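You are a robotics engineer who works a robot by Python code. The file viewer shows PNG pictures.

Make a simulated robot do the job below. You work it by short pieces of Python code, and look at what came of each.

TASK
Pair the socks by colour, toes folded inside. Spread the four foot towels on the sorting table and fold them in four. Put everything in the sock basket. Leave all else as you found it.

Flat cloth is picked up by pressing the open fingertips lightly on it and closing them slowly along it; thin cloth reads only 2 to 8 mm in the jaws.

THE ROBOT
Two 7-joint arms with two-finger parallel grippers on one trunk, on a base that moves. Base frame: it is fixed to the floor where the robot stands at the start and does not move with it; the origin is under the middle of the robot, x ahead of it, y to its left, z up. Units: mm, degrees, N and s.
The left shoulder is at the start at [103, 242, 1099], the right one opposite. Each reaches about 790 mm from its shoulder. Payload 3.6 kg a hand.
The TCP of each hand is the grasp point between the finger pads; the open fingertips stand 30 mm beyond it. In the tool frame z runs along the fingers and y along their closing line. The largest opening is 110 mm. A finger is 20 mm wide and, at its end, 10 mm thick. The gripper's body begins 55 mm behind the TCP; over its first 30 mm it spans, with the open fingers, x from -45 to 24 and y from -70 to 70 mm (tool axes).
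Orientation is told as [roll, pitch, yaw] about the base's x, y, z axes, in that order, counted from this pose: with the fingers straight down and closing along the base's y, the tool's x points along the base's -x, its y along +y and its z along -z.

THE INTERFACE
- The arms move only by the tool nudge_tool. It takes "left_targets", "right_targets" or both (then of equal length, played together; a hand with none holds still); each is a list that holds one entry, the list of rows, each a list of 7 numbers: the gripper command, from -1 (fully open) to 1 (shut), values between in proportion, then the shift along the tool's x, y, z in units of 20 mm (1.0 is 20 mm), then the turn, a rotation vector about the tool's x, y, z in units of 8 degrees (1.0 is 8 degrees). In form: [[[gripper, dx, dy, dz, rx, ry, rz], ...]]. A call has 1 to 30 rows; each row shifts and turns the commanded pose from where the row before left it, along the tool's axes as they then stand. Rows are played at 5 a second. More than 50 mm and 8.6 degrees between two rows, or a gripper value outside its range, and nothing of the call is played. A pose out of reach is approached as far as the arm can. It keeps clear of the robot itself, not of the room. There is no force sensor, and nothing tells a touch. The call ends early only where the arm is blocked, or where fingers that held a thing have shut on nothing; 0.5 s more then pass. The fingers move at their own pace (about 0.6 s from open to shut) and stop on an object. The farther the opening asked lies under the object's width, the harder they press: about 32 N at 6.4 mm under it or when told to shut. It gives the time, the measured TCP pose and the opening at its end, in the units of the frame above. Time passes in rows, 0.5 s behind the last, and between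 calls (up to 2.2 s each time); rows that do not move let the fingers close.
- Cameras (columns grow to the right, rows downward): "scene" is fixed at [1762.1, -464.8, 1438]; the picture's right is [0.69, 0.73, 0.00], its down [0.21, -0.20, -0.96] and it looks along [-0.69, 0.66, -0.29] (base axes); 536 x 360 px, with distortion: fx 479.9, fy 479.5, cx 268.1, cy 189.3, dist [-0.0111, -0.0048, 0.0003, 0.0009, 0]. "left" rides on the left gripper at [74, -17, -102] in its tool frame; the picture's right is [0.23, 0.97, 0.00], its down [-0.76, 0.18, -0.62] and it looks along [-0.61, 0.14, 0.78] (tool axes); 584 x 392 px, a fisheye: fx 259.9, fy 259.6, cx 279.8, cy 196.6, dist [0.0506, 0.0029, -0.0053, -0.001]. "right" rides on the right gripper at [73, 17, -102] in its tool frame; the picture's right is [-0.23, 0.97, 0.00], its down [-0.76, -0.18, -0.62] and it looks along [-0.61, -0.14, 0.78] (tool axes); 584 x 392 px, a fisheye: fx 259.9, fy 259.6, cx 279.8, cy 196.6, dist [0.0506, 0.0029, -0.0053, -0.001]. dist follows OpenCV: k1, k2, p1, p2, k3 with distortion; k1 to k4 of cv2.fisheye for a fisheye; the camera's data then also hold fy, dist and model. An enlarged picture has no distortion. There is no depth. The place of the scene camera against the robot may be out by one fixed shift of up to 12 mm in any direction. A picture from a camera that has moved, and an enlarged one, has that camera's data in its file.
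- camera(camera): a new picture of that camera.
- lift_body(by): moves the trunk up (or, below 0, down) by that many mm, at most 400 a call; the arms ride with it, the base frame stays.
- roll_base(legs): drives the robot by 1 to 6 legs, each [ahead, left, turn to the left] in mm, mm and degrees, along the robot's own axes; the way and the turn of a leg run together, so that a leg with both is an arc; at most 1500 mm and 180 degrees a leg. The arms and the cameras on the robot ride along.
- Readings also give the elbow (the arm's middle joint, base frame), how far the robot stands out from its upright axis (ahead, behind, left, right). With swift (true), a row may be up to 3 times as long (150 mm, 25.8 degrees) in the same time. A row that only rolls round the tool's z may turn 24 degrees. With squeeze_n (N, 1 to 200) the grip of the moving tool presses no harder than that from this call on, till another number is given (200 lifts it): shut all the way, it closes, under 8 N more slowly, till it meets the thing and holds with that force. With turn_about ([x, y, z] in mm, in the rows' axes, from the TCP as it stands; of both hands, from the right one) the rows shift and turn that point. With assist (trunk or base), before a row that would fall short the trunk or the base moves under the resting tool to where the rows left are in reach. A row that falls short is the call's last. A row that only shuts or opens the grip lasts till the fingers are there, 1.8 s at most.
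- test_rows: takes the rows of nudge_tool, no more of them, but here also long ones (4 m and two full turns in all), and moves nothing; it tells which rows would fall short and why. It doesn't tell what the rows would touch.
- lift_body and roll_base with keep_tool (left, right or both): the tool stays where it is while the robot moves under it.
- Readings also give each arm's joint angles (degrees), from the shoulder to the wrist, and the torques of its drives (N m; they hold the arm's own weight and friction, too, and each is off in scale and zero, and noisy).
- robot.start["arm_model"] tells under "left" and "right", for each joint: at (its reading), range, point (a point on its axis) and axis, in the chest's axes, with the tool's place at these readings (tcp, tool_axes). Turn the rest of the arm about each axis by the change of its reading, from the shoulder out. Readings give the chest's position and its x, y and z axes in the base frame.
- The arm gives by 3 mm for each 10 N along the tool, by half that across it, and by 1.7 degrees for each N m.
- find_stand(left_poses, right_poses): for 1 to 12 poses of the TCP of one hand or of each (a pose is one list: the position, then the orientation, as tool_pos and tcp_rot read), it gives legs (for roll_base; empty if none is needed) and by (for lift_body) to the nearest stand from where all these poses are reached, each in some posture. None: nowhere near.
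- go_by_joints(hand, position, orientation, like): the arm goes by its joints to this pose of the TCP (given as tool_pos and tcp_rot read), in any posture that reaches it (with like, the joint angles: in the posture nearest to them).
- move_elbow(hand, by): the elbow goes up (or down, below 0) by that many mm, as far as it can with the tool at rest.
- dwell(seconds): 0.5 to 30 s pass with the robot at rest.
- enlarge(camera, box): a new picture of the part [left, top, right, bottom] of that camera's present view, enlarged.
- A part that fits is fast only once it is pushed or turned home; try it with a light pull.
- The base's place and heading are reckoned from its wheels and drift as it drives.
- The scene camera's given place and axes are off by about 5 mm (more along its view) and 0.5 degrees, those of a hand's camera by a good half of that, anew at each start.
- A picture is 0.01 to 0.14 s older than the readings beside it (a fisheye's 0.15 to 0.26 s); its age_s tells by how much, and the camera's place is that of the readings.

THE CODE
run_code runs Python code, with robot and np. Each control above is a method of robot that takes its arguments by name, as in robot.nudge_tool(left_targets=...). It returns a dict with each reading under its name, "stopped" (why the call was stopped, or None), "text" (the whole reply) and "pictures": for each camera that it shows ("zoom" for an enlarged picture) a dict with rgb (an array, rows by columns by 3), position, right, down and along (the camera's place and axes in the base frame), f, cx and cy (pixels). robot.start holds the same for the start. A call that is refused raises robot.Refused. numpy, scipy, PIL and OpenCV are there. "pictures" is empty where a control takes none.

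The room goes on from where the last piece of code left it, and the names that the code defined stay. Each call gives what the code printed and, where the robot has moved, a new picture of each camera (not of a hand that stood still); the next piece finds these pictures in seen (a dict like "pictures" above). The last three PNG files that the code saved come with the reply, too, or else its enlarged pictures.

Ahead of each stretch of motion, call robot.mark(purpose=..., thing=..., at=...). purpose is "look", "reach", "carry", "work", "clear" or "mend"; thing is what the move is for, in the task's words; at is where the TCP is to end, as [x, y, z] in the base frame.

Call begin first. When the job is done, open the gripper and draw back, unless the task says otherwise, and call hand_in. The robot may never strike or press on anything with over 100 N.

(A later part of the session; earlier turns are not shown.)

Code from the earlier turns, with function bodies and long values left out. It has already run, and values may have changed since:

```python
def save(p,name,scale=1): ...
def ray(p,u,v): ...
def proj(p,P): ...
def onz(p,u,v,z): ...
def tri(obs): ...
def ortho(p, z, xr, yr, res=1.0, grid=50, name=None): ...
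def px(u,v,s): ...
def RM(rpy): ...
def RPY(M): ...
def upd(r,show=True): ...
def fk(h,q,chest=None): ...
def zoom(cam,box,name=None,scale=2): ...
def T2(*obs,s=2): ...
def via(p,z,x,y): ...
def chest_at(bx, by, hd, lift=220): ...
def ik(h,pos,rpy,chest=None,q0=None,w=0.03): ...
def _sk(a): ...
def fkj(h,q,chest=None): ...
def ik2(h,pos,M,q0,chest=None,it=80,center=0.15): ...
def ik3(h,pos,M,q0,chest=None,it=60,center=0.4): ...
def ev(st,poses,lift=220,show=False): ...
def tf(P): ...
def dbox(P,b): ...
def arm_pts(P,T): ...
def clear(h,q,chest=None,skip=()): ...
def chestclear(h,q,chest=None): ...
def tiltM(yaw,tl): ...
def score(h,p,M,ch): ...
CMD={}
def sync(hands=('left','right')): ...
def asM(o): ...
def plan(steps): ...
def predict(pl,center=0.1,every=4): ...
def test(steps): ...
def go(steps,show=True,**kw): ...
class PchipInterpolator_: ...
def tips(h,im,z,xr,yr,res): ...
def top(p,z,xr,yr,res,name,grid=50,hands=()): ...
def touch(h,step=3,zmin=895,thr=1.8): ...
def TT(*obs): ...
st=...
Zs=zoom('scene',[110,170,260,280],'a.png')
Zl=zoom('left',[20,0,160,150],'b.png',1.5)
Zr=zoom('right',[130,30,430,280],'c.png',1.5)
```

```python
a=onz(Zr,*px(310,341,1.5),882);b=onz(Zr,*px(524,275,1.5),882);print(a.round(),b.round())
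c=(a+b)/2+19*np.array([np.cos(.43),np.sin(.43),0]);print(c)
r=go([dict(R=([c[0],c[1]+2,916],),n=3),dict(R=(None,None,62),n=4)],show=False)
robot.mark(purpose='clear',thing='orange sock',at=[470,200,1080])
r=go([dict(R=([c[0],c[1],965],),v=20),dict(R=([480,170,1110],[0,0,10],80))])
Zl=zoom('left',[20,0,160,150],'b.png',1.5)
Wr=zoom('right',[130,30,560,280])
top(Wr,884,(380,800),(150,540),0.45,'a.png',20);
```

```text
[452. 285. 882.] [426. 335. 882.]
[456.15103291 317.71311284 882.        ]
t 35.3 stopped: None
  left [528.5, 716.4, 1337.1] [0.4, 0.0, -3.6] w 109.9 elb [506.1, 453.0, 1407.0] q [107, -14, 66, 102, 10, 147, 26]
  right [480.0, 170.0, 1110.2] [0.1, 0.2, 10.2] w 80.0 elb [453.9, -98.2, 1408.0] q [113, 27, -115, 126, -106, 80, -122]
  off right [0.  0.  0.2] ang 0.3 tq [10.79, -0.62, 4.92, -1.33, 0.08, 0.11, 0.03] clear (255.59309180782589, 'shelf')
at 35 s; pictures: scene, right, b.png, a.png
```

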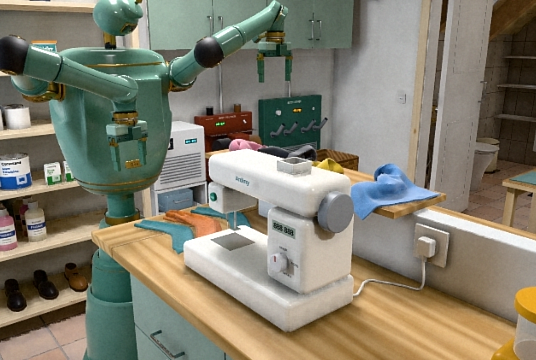

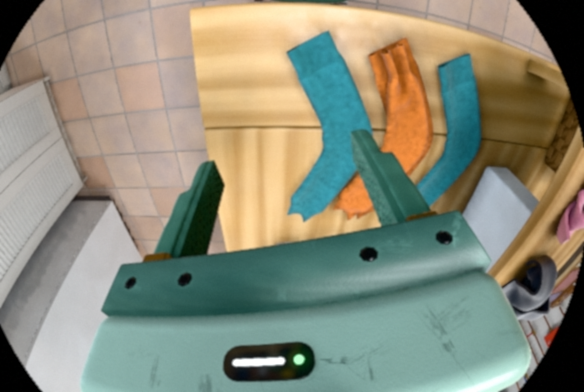

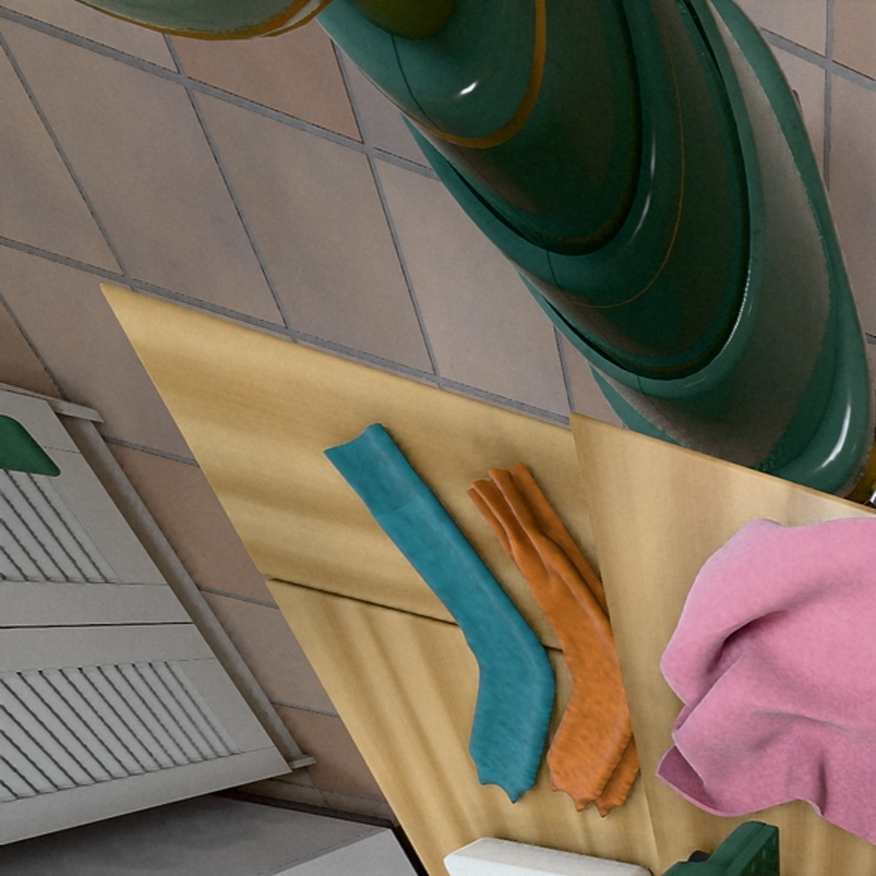

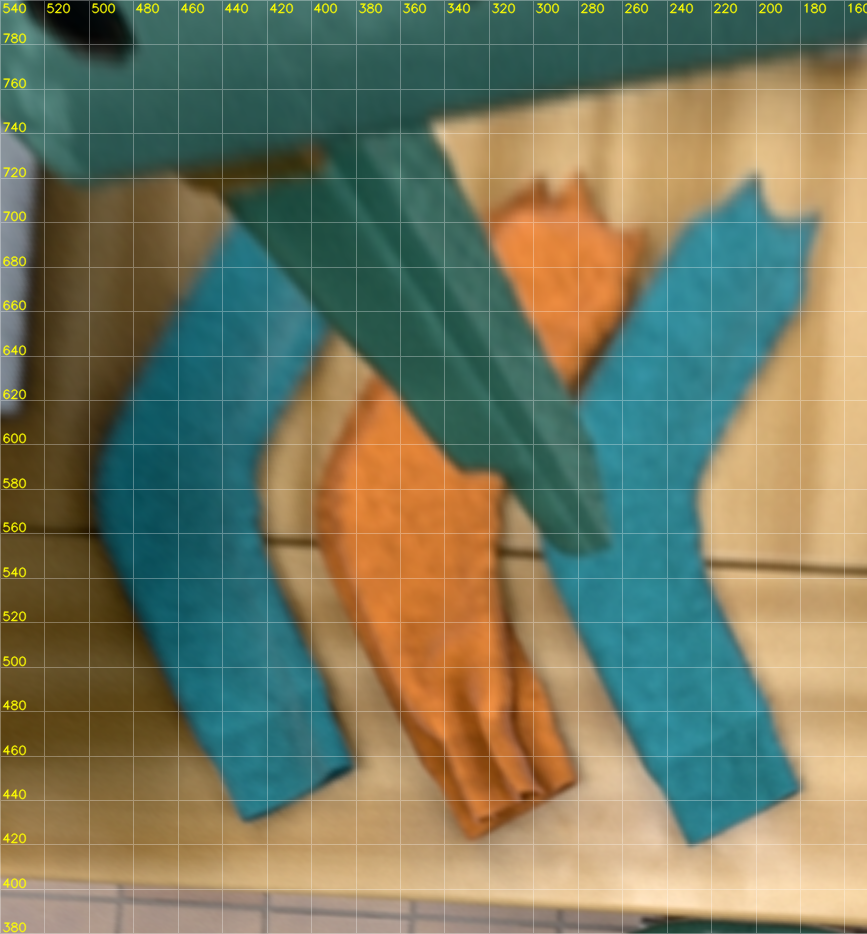

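```python
for h in('left','right'):
  for yaw in (65,-115):
    for pt in (-20,0,20):
        s,q,P=score(h,[706,297,908],RM([0,pt,yaw]),None);print(h,yaw,pt,round(s),q.round().astype(int),P[3].round(),clear(h,q))
top(Zl,886,(400,800),(150,450),0.45,'a.png',20);
```

```text
left 65 -20 -179 [ 35 -19 -15  75  84 164 172] [ 400.  383. 1109.] (26.88729780618071, 'shelf')
left 65 0 -163 [ 39 -23   5  71  90 161 172] [ 407.  389. 1111.] (42.80158287643067, 'shelf')
left 65 20 -133 [ 89 -23 147  60  74  69 172] [ 497.  396. 1275.] (-16.512113644634553, 'shelf')
left -115 -20 4 [ 55 -19  20  31 139 105  39] [ 459.  415. 1157.] (17.708164722991, 'head')
left -115 0 6 [ 50 -17  -9  39 141 107  54] [ 442.  409. 1137.] (28.679668767959697, 'head')
left -115 20 4 [ 52 -19 -28  33 137 105  68] [ 442.  393. 1148.] (36.149824662732044, 'mach')
right 65 -20 -103 [  89   -3 -136   63  -96   29 -172] [ 495.   72. 1290.] (50.74509029705098, 'head')
right 65 0 -123 [  93  -15 -146   61  -90   39 -172] [ 490.   99. 1281.] (74.91988361426411, 'table')
right 65 20 -174 [  92  -15 -140   56  -98   60 -172] [ 483.  133. 1301.] (69.37623344897366, 'head')
right -115 -20 -104 [  69  -23  -90   17 -144   95  -53] [ 445.  170. 1206.] (59.65861754269065, 'head')
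right -115 0 -67 [  71  -18 -104   19 -114   79  -50] [ 445.  171. 1206.] (44.10740654920892, 'head')
right -115 20 18 [  69   -3  -94   42 -113   61  -40] [ 469.   68. 1190.] (36.14923583831549, 'mach')
at 35 s; pictures: a.png
```

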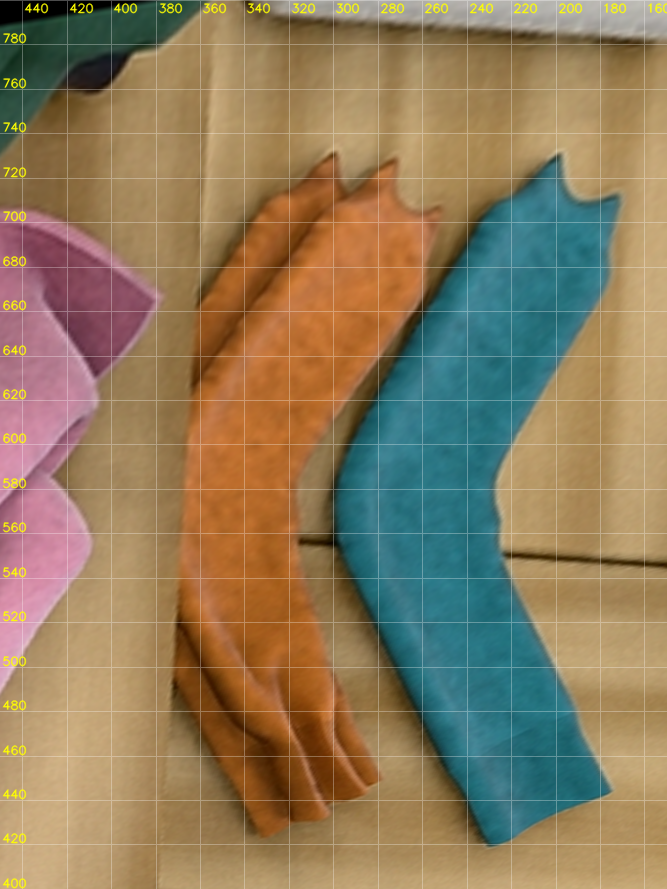

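```python
def TM(yaw,pitch=0,roll=0): return RM([roll,pitch,yaw])
print((TM(-115,10,-3)@np.array([0,32,30])).round(1),(TM(-115,10,-3)@np.array([0,-32,30])).round(1))
st=[dict(R=([640,250,1040],TM(-85,12,0),66),va=8),dict(R=([701,297,940],TM(-115,12,-3),66),v=22)]
test(st+[dict(R=([701,297,908],))])
test(st+[dict(R=([676,311,908],)),dict(R=([590,346,925],TM(-90,5,0)))])
```

```text
[ 29.9  -7.9 -31.2] [-28.3  18.6 -27.9]
right rows 19 clear (35, 'mach', 19) chest 62 margin 10 err 0.0 end q [  71  -13  -99   25 -107   70  -51] elb [ 464.  117. 1201.]
every row is in reach
right rows 24 clear (31, 'shelf', 24) chest 62 margin 14 err 0.0 end q [  77   -7 -108   64 -118   75  -40] elb [ 479.   85. 1224.]
every row is in reach
at 35 s; pictures: scene
```

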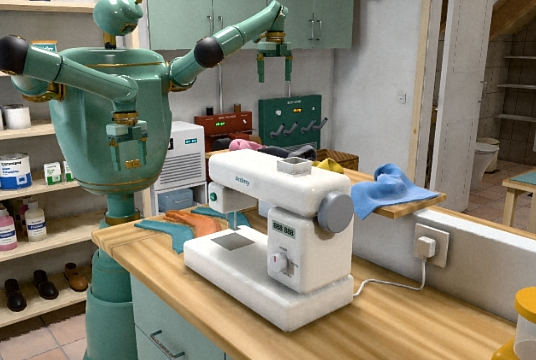

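```python
robot.mark(purpose='reach',thing='toes of the orange socks',at=[701,297,908])
r=go(st)
top(seen['right'] if False else robot.camera(camera='right')['pictures']['right'],884,(600,800),(200,400),0.25,'a.png',20,('right',));
```

```text
t 40.0 stopped: None
  left [528.8, 716.6, 1337.0] [0.4, 0.0, -3.6] w 109.9 elb [506.1, 453.0, 1407.0] q [107, -14, 66, 102, 10, 147, 26]
  right [701.1, 297.1, 940.6] [-2.9, 12.0, -114.9] w 65.1 elb [480.0, 86.9, 1226.0] q [77, -7, -104, 39, -103, 70, -43]
  off right [0.1 0.1 0.6] ang 0.1 tq [15.72, -3.25, 3.53, -0.41, 0.13, -0.12, 0.06] clear (36.48975745828267, 'head')
at 40 s; pictures: scene, right, a.png
```

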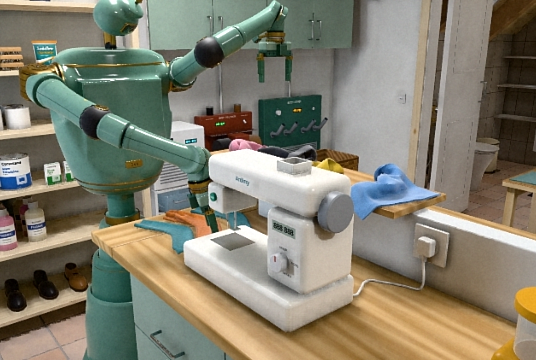

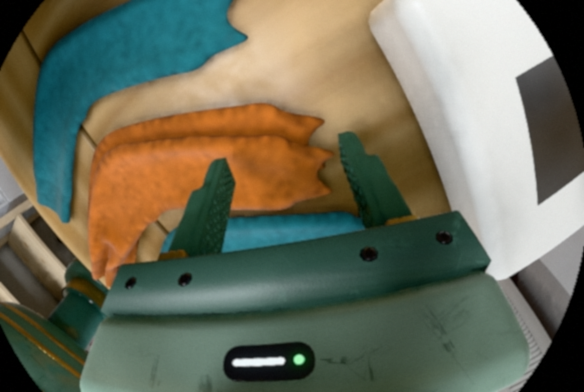

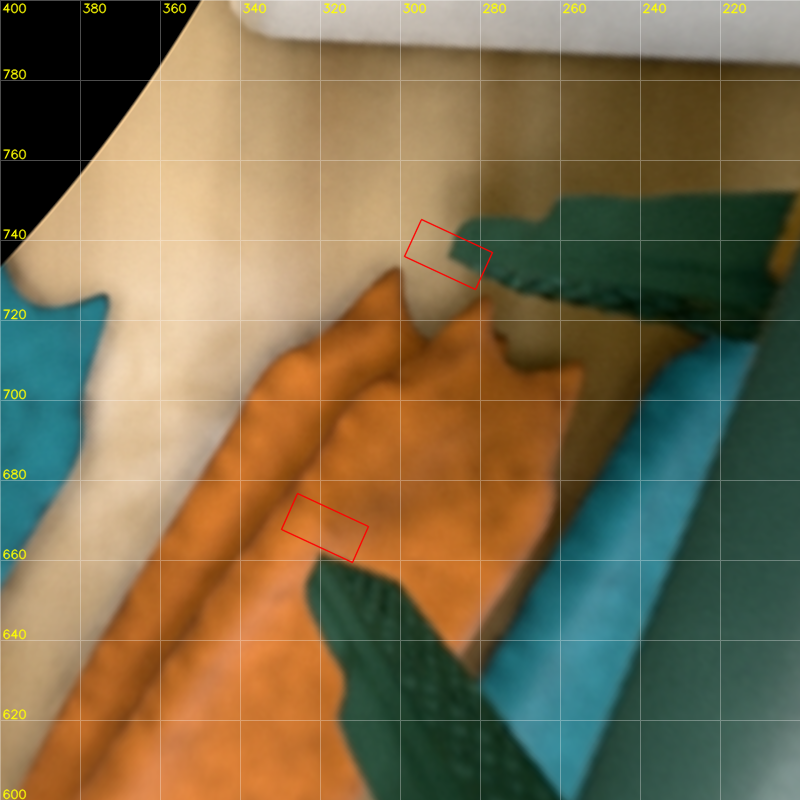

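```python
r=go([dict(R=([700,293.5,911],),n=3)])
touch('right',2.5,903)
z=zoom('right',[180,80,400,240],'a.png',1.5)
```

```text
t 41.0 stopped: None
  left [528.8, 716.8, 1336.9] [0.4, 0.0, -3.6] w 109.9 elb [506.1, 453.0, 1407.0] q [107, -14, 66, 102, 10, 147, 26]
  right [699.4, 294.2, 911.3] [-3.0, 12.1, -114.8] w 65.1 elb [471.0, 101.0, 1207.9] q [73, -10, -104, 32, -102, 68, -47]
  off right [-0.6  0.7  0.3] ang 0.2 tq [15.12, -2.62, 2.65, 0.0, 0.01, -0.23, 0.14] clear (37.65037271835712, 'head')
908.5 [699.8, 294.2, 910.6] 2.1 [13.11, -3.28, 2.37, -0.06] None
at 42 s; pictures: scene, right, a.png
```

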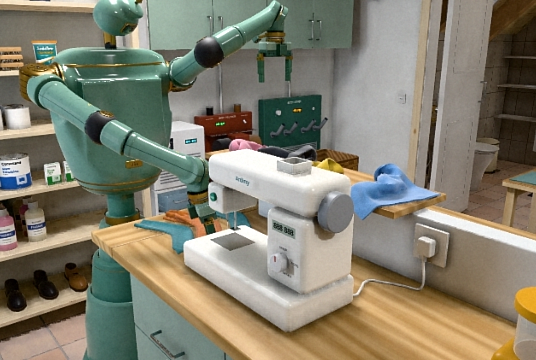

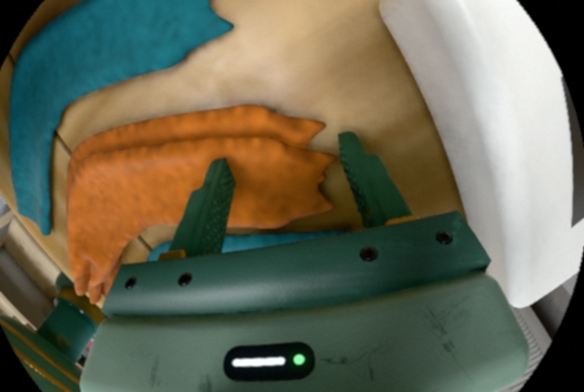

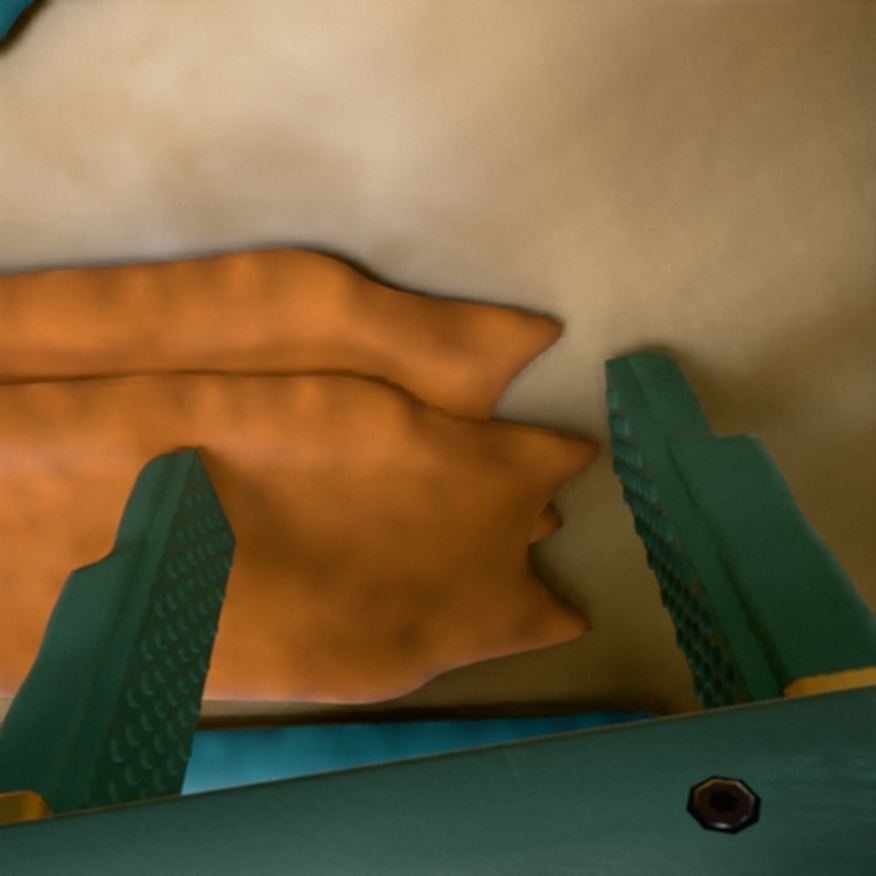

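```python
def edge_close(h,side,frac=0.9,n=10,dz=0):
    # side=+1: the +y finger moves, the -y finger stays
    M=CMD[h]['M'];d=M[:,1].copy();d[2]=0;d/=np.linalg.norm(d)
    return (CMD[h]['p']-side*d*CMD[h]['w']/2*frac+[0,0,dz],None,0)
r=go([dict(R=edge_close('right',1,0.85,dz=-0.5),n=10)])
z=zoom('right',[170,70,390,240],'a.png',1.5)
Zl=zoom('left',[20,0,160,150],'b.png',1.5)
```

```text
t 44.0 stopped: None
  left [528.5, 716.8, 1337.0] [0.4, 0.0, -3.6] w 109.9 elb [506.1, 453.0, 1407.0] q [107, -14, 66, 102, 10, 147, 26]
  right [675.1, 305.5, 911.0] [-3.0, 12.2, -115.1] w 6.7 elb [476.0, 79.8, 1211.1] q [74, -6, -106, 44, -105, 66, -36]
  off right [0.6 0.4 3. ] ang 0.2 tq [12.48, -2.43, 2.73, 0.53, 0.05, 0.03, 0.12] clear (59.27190479194016, 'mach')
at 44 s; pictures: scene, right, a.png, b.png
```

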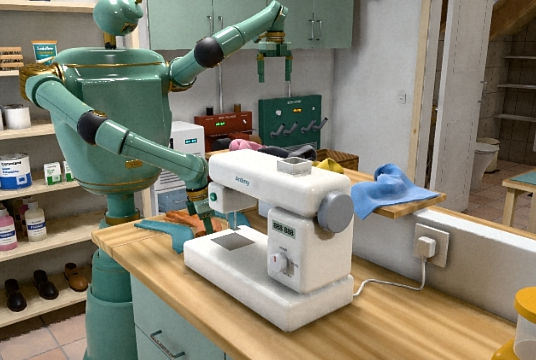

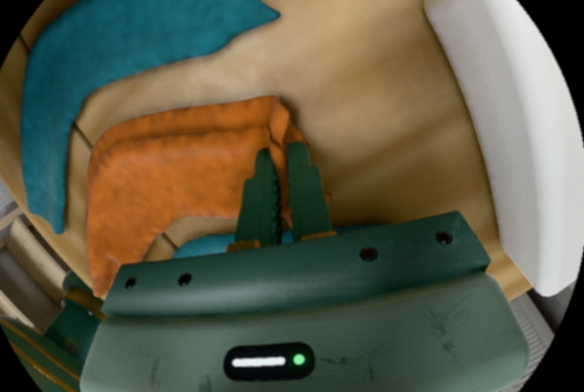

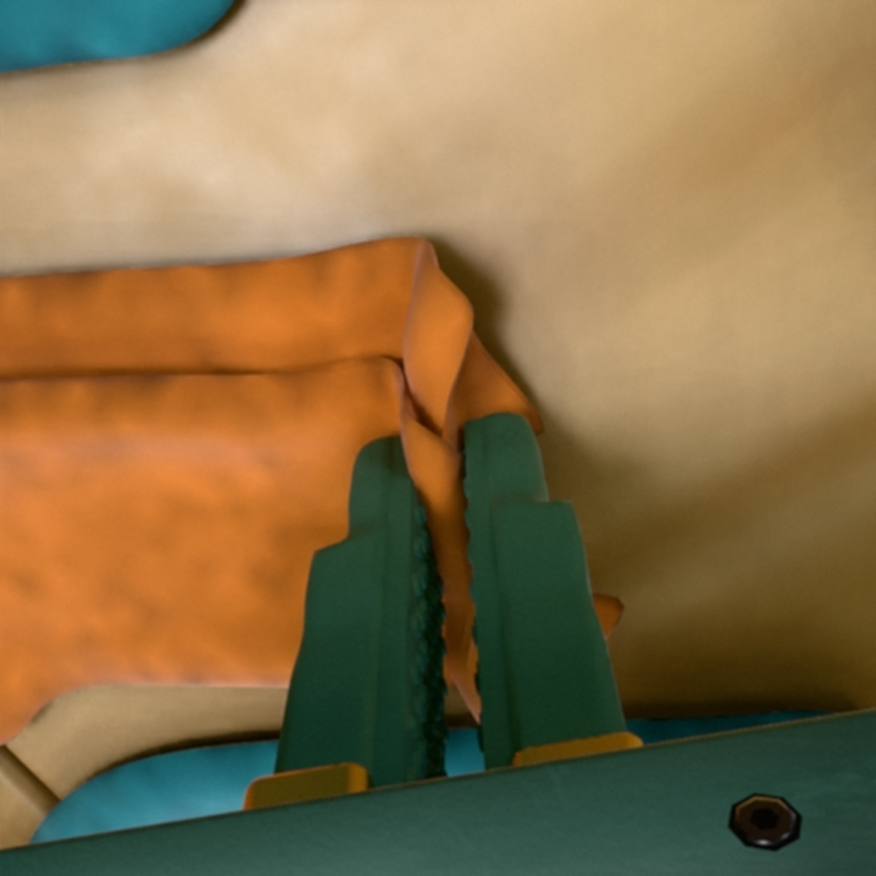

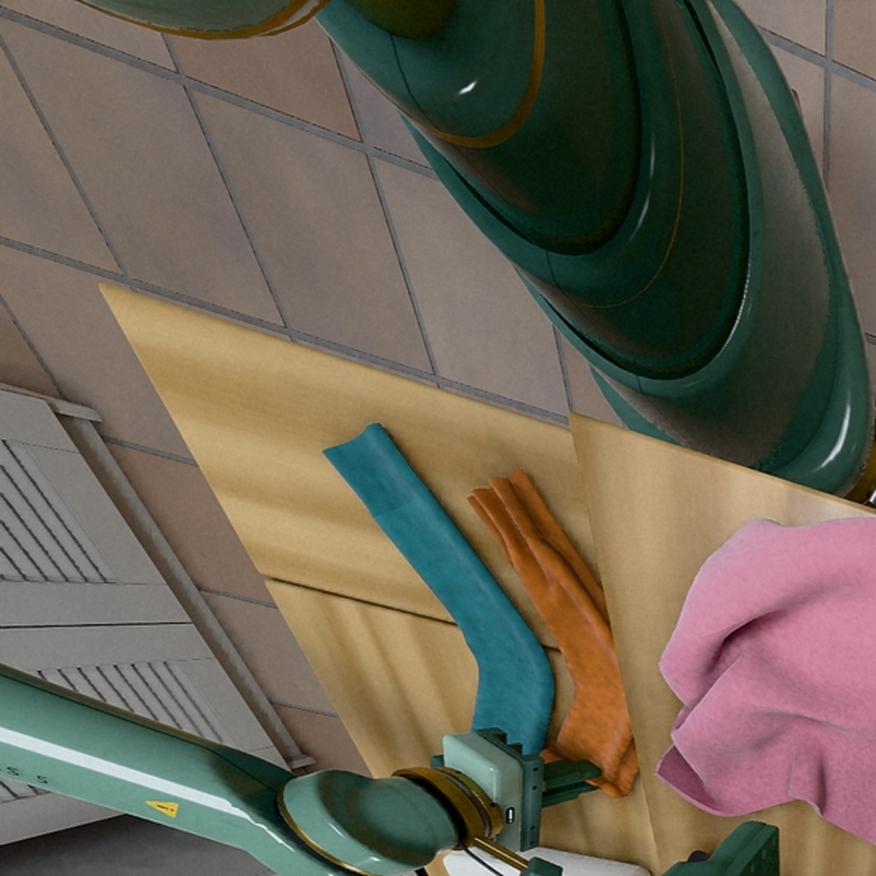

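```python
robot.mark(purpose='work',thing='toes of the orange socks',at=[588,347,926])
r=go([dict(R=([664,311,942],TM(-113,10,0)),v=14),dict(R=([628,329,960],TM(-103,6,0)),v=14),dict(R=([592,345,938],TM(-92,3,0)),v=14)])
Zs=zoom('scene',[140,180,240,250],'a.png',1.6)
z=zoom('right',[130,30,430,260],'c.png',1.5)
Zl=zoom('left',[20,0,160,150],'b.png',1.5)
```

```text
t 46.5 stopped: None
  left [528.9, 717.4, 1336.7] [0.4, 0.0, -3.6] w 109.9 elb [506.1, 453.0, 1407.0] q [107, -14, 66, 102, 10, 147, 26]
  right [592.1, 345.8, 938.1] [-0.1, 2.7, -92.1] w 6.4 elb [485.1, 96.0, 1249.0] q [82, -9, -114, 64, -110, 74, -36]
  off right [0.1 0.8 0.1] ang 0.3 tq [13.42, -2.47, 4.79, -0.19, -0.01, -0.05, 0.13] clear (25.1420095164071, 'shelf')
at 47 s; pictures: scene, right, a.png, c.png, b.png
```

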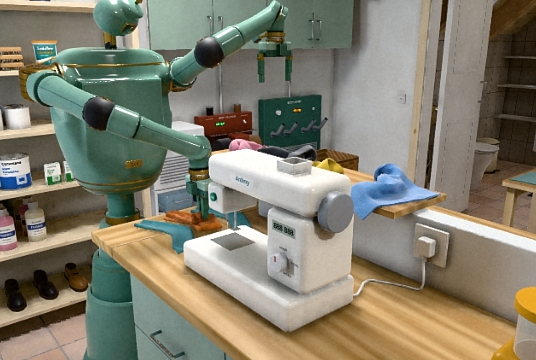

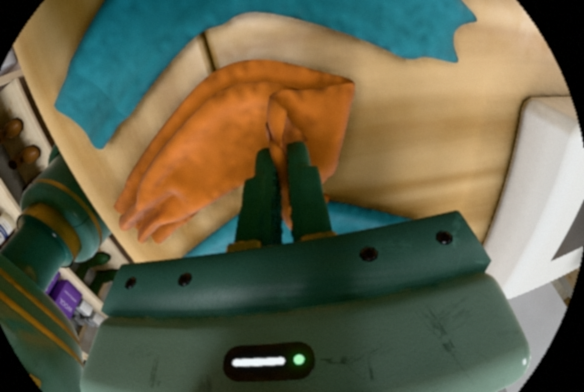

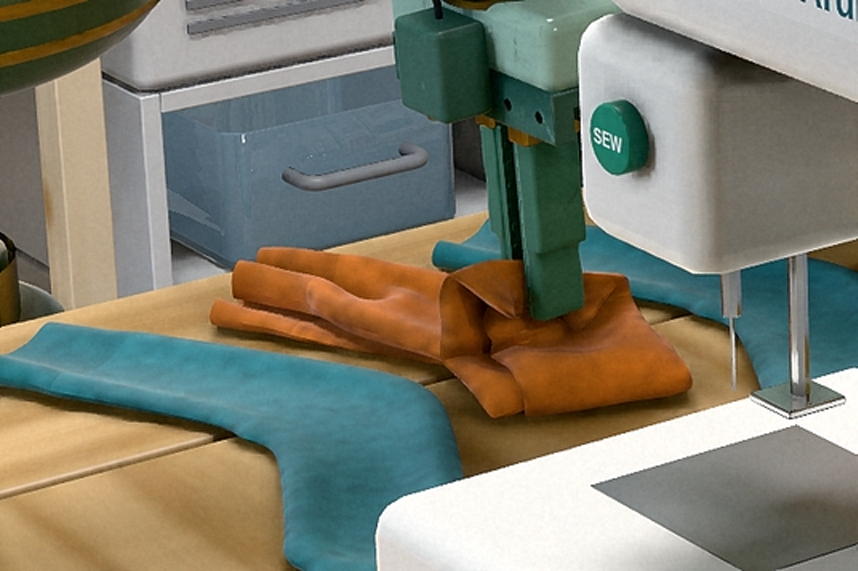

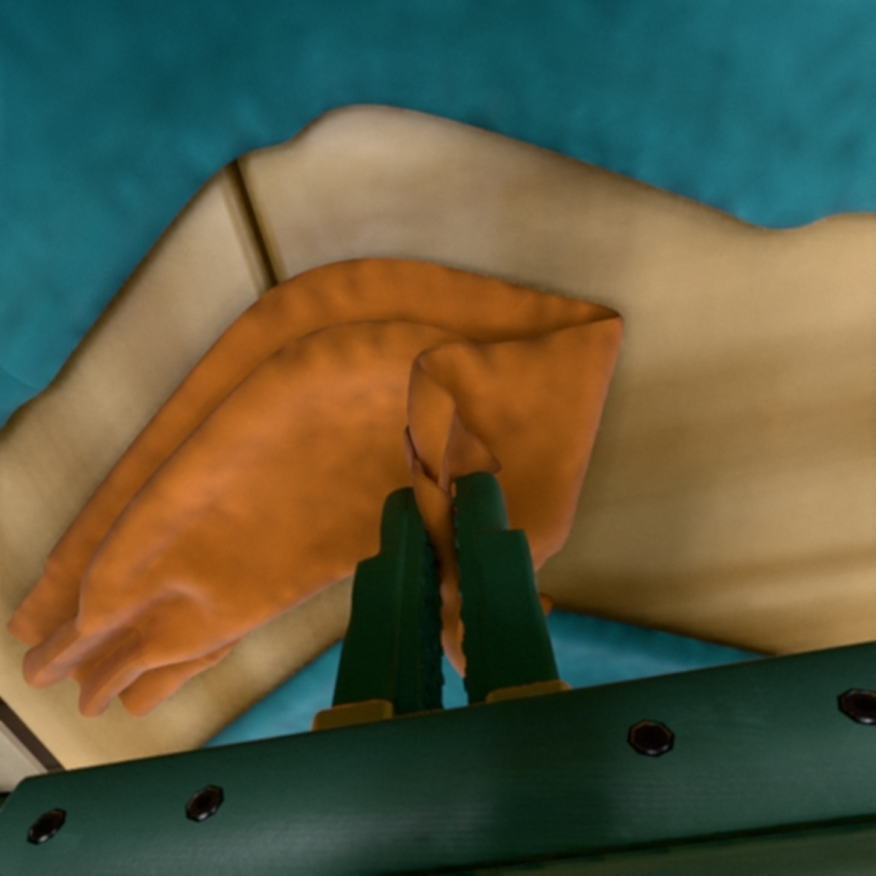

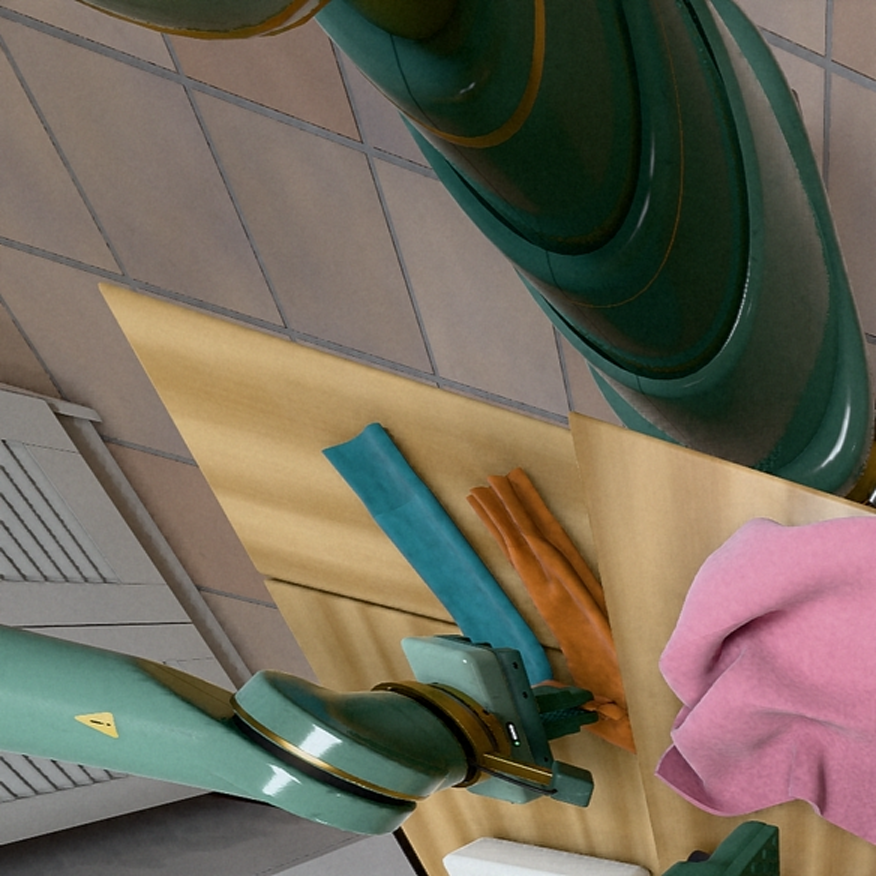

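```python
r=go([dict(R=([572,351,922],TM(-88,7,0)),v=10),dict(R=(None,None,30),n=3)],show=False)
robot.mark(purpose='reach',thing='cuffs of the orange socks',at=[455,318,908])
st=[dict(R=([565,345,975],None,50),v=20),dict(R=([470,315,975],TM(-66,4,0),62),v=25)]
test(st)
r=go(st)
Zs=zoom('scene',[140,180,240,250],'a.png',1.6)
P=robot.camera(camera='right')['pictures']['right']
top(P,884,(390,690),(230,460),0.3,'b.png',20,('right',));
```

```text
right rows 7 clear (30, 'shelf', 1) chest 72 margin 17 err 0.0 end q [  88    1 -115  102 -120   75  -35] elb [ 496.   39. 1281.]
every row is in reach
t 49.8 stopped: None
  left [528.7, 717.3, 1336.8] [0.4, 0.0, -3.6] w 109.9 elb [506.1, 453.0, 1407.0] q [107, -14, 66, 102, 10, 147, 26]
  right [469.7, 315.0, 975.6] [0.1, 3.9, -65.9] w 62.1 elb [498.1, 45.1, 1294.0] q [91, 0, -117, 102, -118, 71, -32]
  off right [-0.3  0.   0.6] ang 0.2 tq [11.21, -0.64, 5.61, 0.13, 0.03, 0.01, 0.07] clear (72.34500548286113, 'shelf')
at 50 s; pictures: scene, right, a.png, b.png
```

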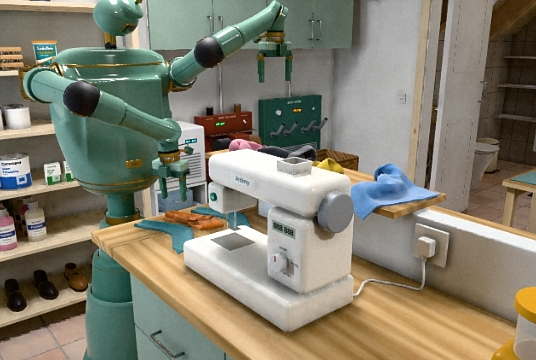

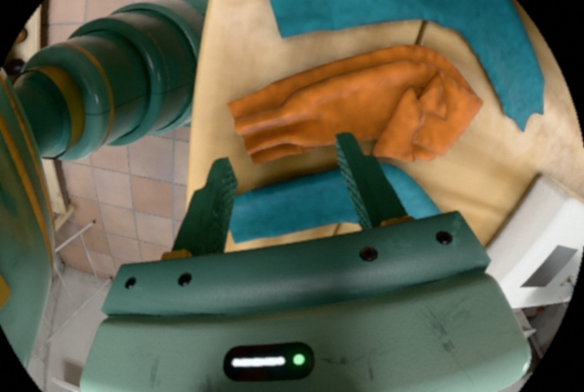

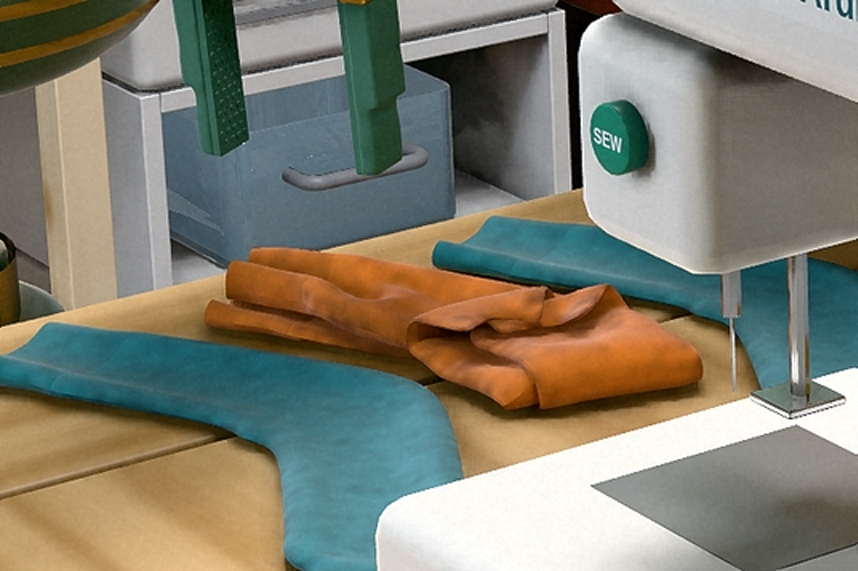

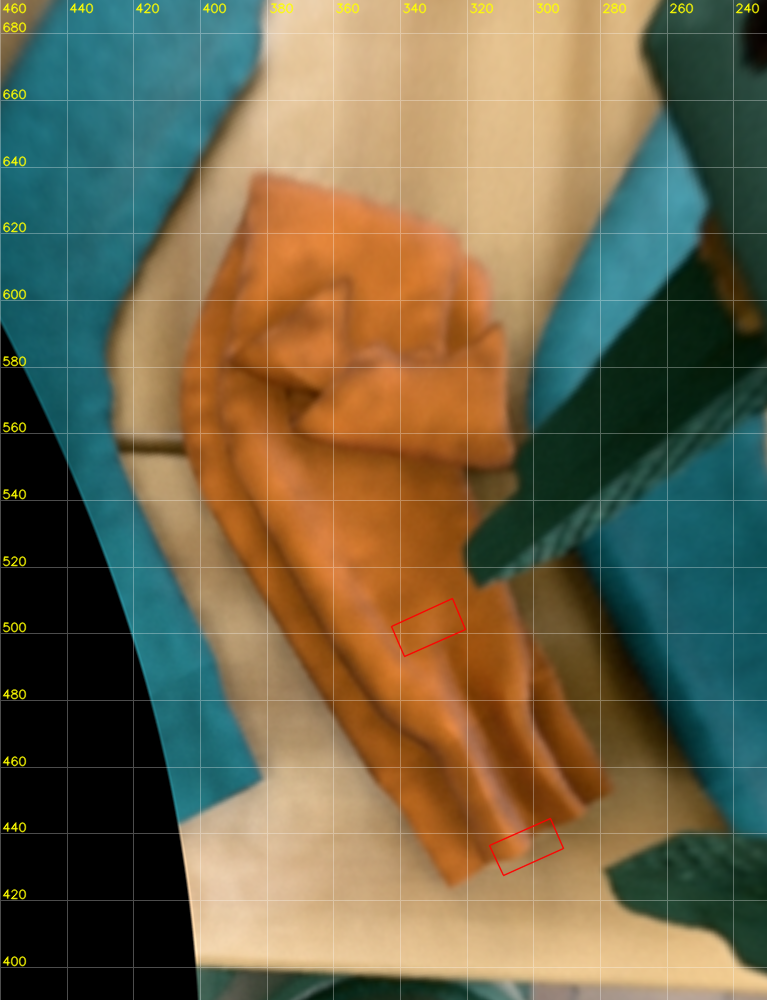

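```python
M=TM(-62,0,5)
r=go([dict(R=([449,306,930],M,42),v=20),dict(R=([449,306,911],),n=2)])
touch('right',2.5,903)
z=zoom('right',[190,80,390,240],'a.png',1.5)
r=go([dict(R=edge_close('right',-1,0.85,dz=-0.5),n=8)])
z=zoom('right',[190,80,390,240],'b.png',1.5)
Zs=zoom('scene',[140,180,240,250],'c.png',1.6)
```

```text
t 51.1 stopped: None
  left [528.8, 717.2, 1336.8] [0.4, 0.0, -3.6] w 109.9 elb [506.1, 453.0, 1407.0] q [107, -14, 66, 102, 10, 147, 26]
  right [449.3, 306.6, 911.7] [4.7, -0.2, -61.7] w 42.1 elb [491.0, 62.0, 1256.9] q [84, -3, -125, 102, -132, 69, -24]
  off right [0.3 0.6 0.7] ang 0.5 tq [10.48, -1.74, 4.94, 1.0, -0.1, -0.11, 0.08] clear (79.86546414458167, 'table')
908.5 [449.2, 306.5, 909.9] 1.4 [10.75, -1.54, 4.45, 1.16] None
906.0 [449.0, 306.3, 909.8] 3.8 [7.99, -0.68, 3.0, 0.35] None
t 53.9 stopped: None
  left [528.0, 716.5, 1337.2] [0.4, -0.1, -3.6] w 109.9 elb [506.1, 453.0, 1407.0] q [107, -14, 66, 102, 10, 147, 26]
  right [463.4, 314.9, 909.9] [5.2, -0.2, -61.9] w 4.4 elb [490.0, 66.9, 1256.1] q [84, -4, -124, 98, -131, 68, -27]
  off right [-1.4  0.5  4.4] ang 0.3 tq [8.94, -1.82, 2.45, -0.09, -0.18, -0.31, 0.11] clear (78.5757593516139, 'table')
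at 54 s; pictures: scene, right, a.png, b.png, c.png
```

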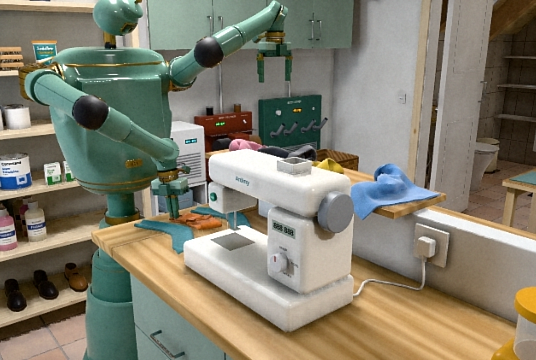

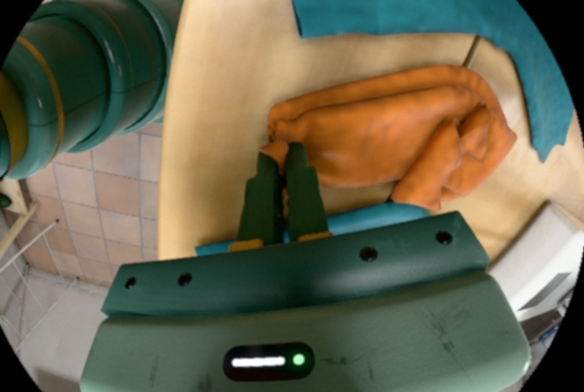

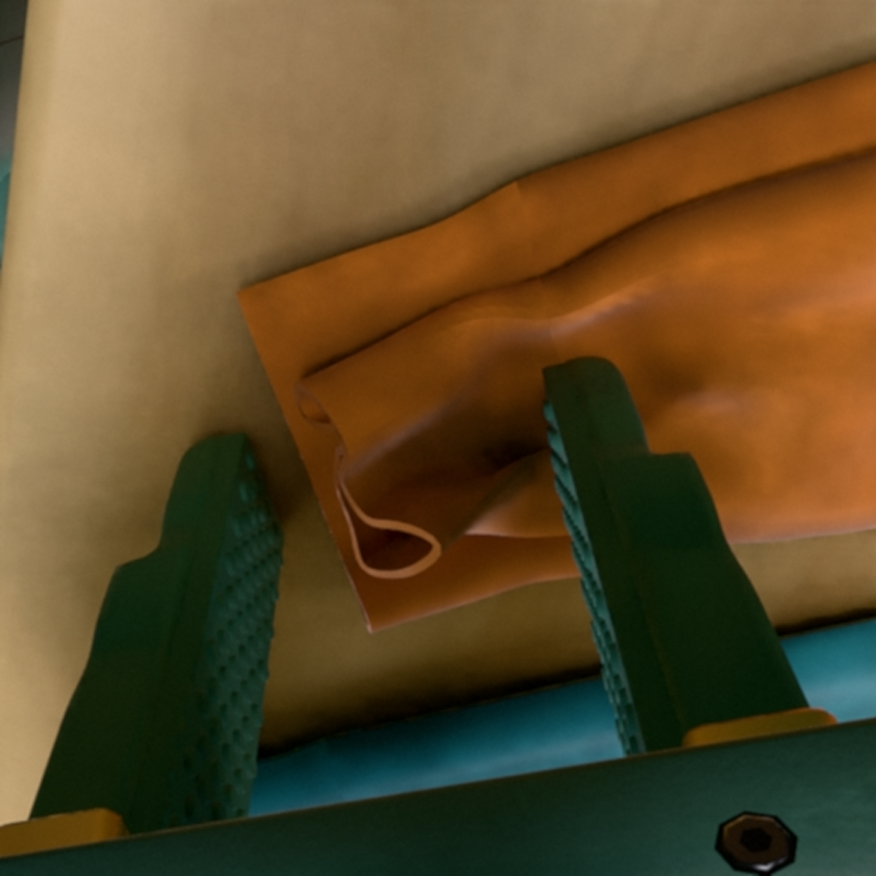

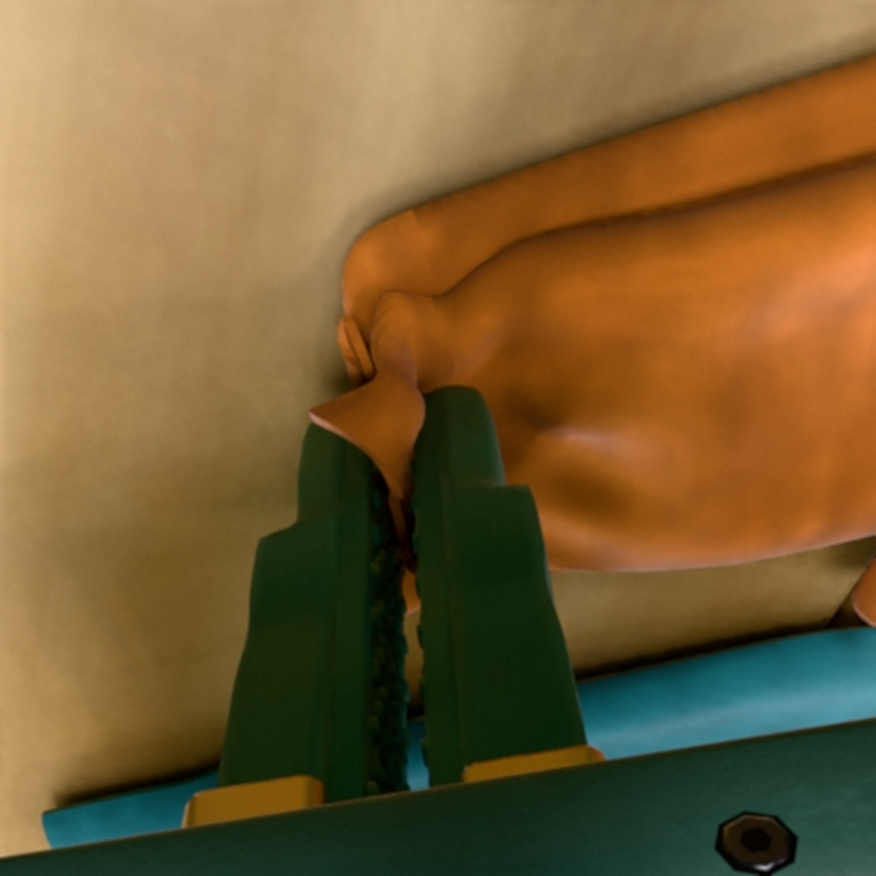

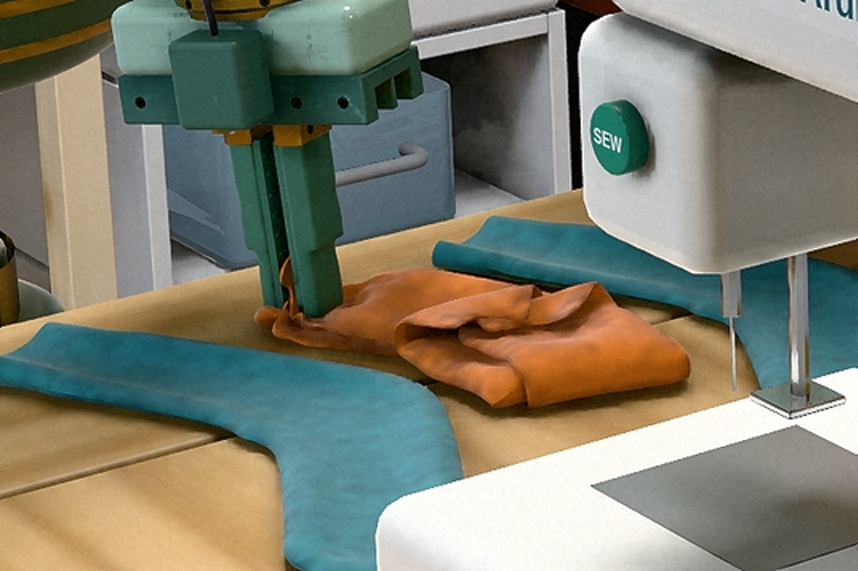

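```python
robot.mark(purpose='work',thing='cuffs of the orange socks',at=[612,350,935])
r=go([dict(R=([472,319,942],),v=14),dict(R=([500,330,972],TM(-68,0,0)),v=14)])
z=zoom('right',[190,60,430,260],'b.png',1.5)
Zs=zoom('scene',[140,170,240,250],'c.png',1.6)
```

```text
t 56.5 stopped: None
  left [528.9, 716.9, 1336.8] [0.4, 0.0, -3.6] w 109.9 elb [506.1, 453.0, 1407.0] q [107, -14, 66, 102, 10, 147, 26]
  right [499.6, 330.2, 971.3] [-0.1, -0.1, -67.9] w 4.1 elb [494.9, 72.0, 1291.8] q [90, -5, -117, 92, -115, 75, -38]
  off right [-0.4  0.2 -0.7] ang 0.2 tq [11.57, -1.05, 5.46, -0.22, -0.04, -0.07, 0.13] clear (47.198357521903404, 'shelf')
at 57 s; pictures: scene, right, b.png, c.png
```

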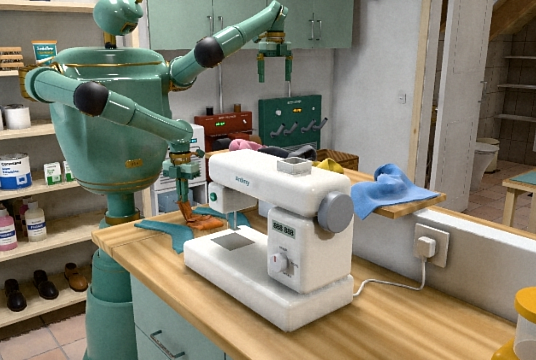

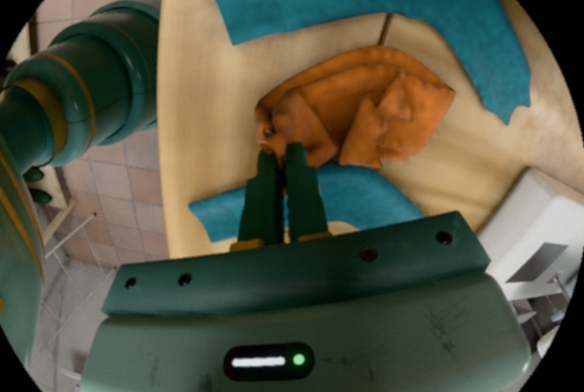

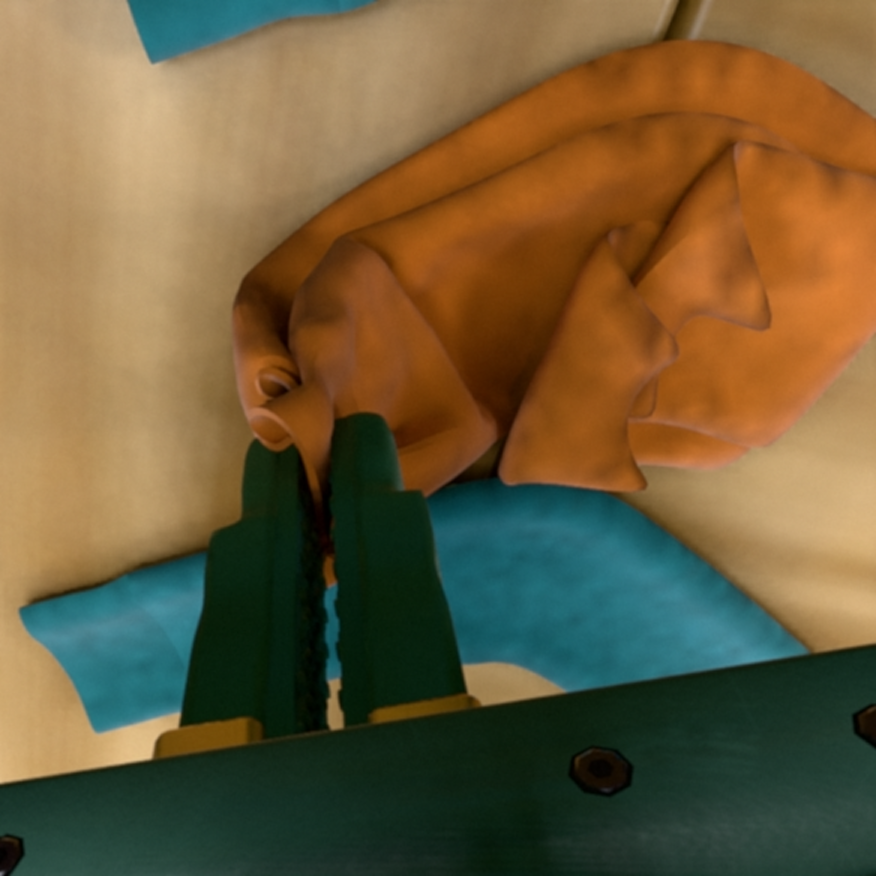

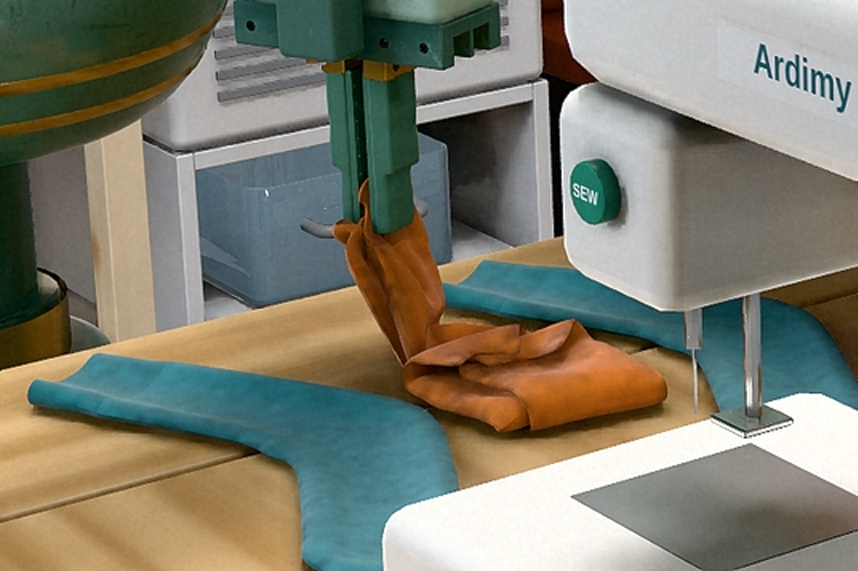

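```python
r=go([dict(R=([548,340,986],TM(-78,4,0)),v=16),dict(R=([598,345,962],TM(-88,7,0)),v=16),dict(R=([622,347,934],TM(-92,7,0)),v=12)])
z=zoom('right',[150,40,400,250],'b.png',1.5)
Zs=zoom('scene',[150,180,240,250],'c.png',1.6)
```

```text
t 59.3 stopped: None
  left [529.0, 717.0, 1336.7] [0.4, 0.0, -3.6] w 109.9 elb [506.1, 453.0, 1407.0] q [107, -14, 66, 102, 10, 147, 26]
  right [620.8, 346.9, 933.6] [0.0, 6.9, -91.8] w 4.1 elb [481.0, 97.0, 1237.8] q [79, -9, -112, 56, -108, 71, -44]
  off right [-1.2 -0.1 -0.4] ang 0.2 tq [13.73, -2.79, 4.33, -0.6, -0.03, -0.25, 0.1] clear (29.49569355122039, 'shelf')
at 59 s; pictures: scene, right, b.png, c.png
```

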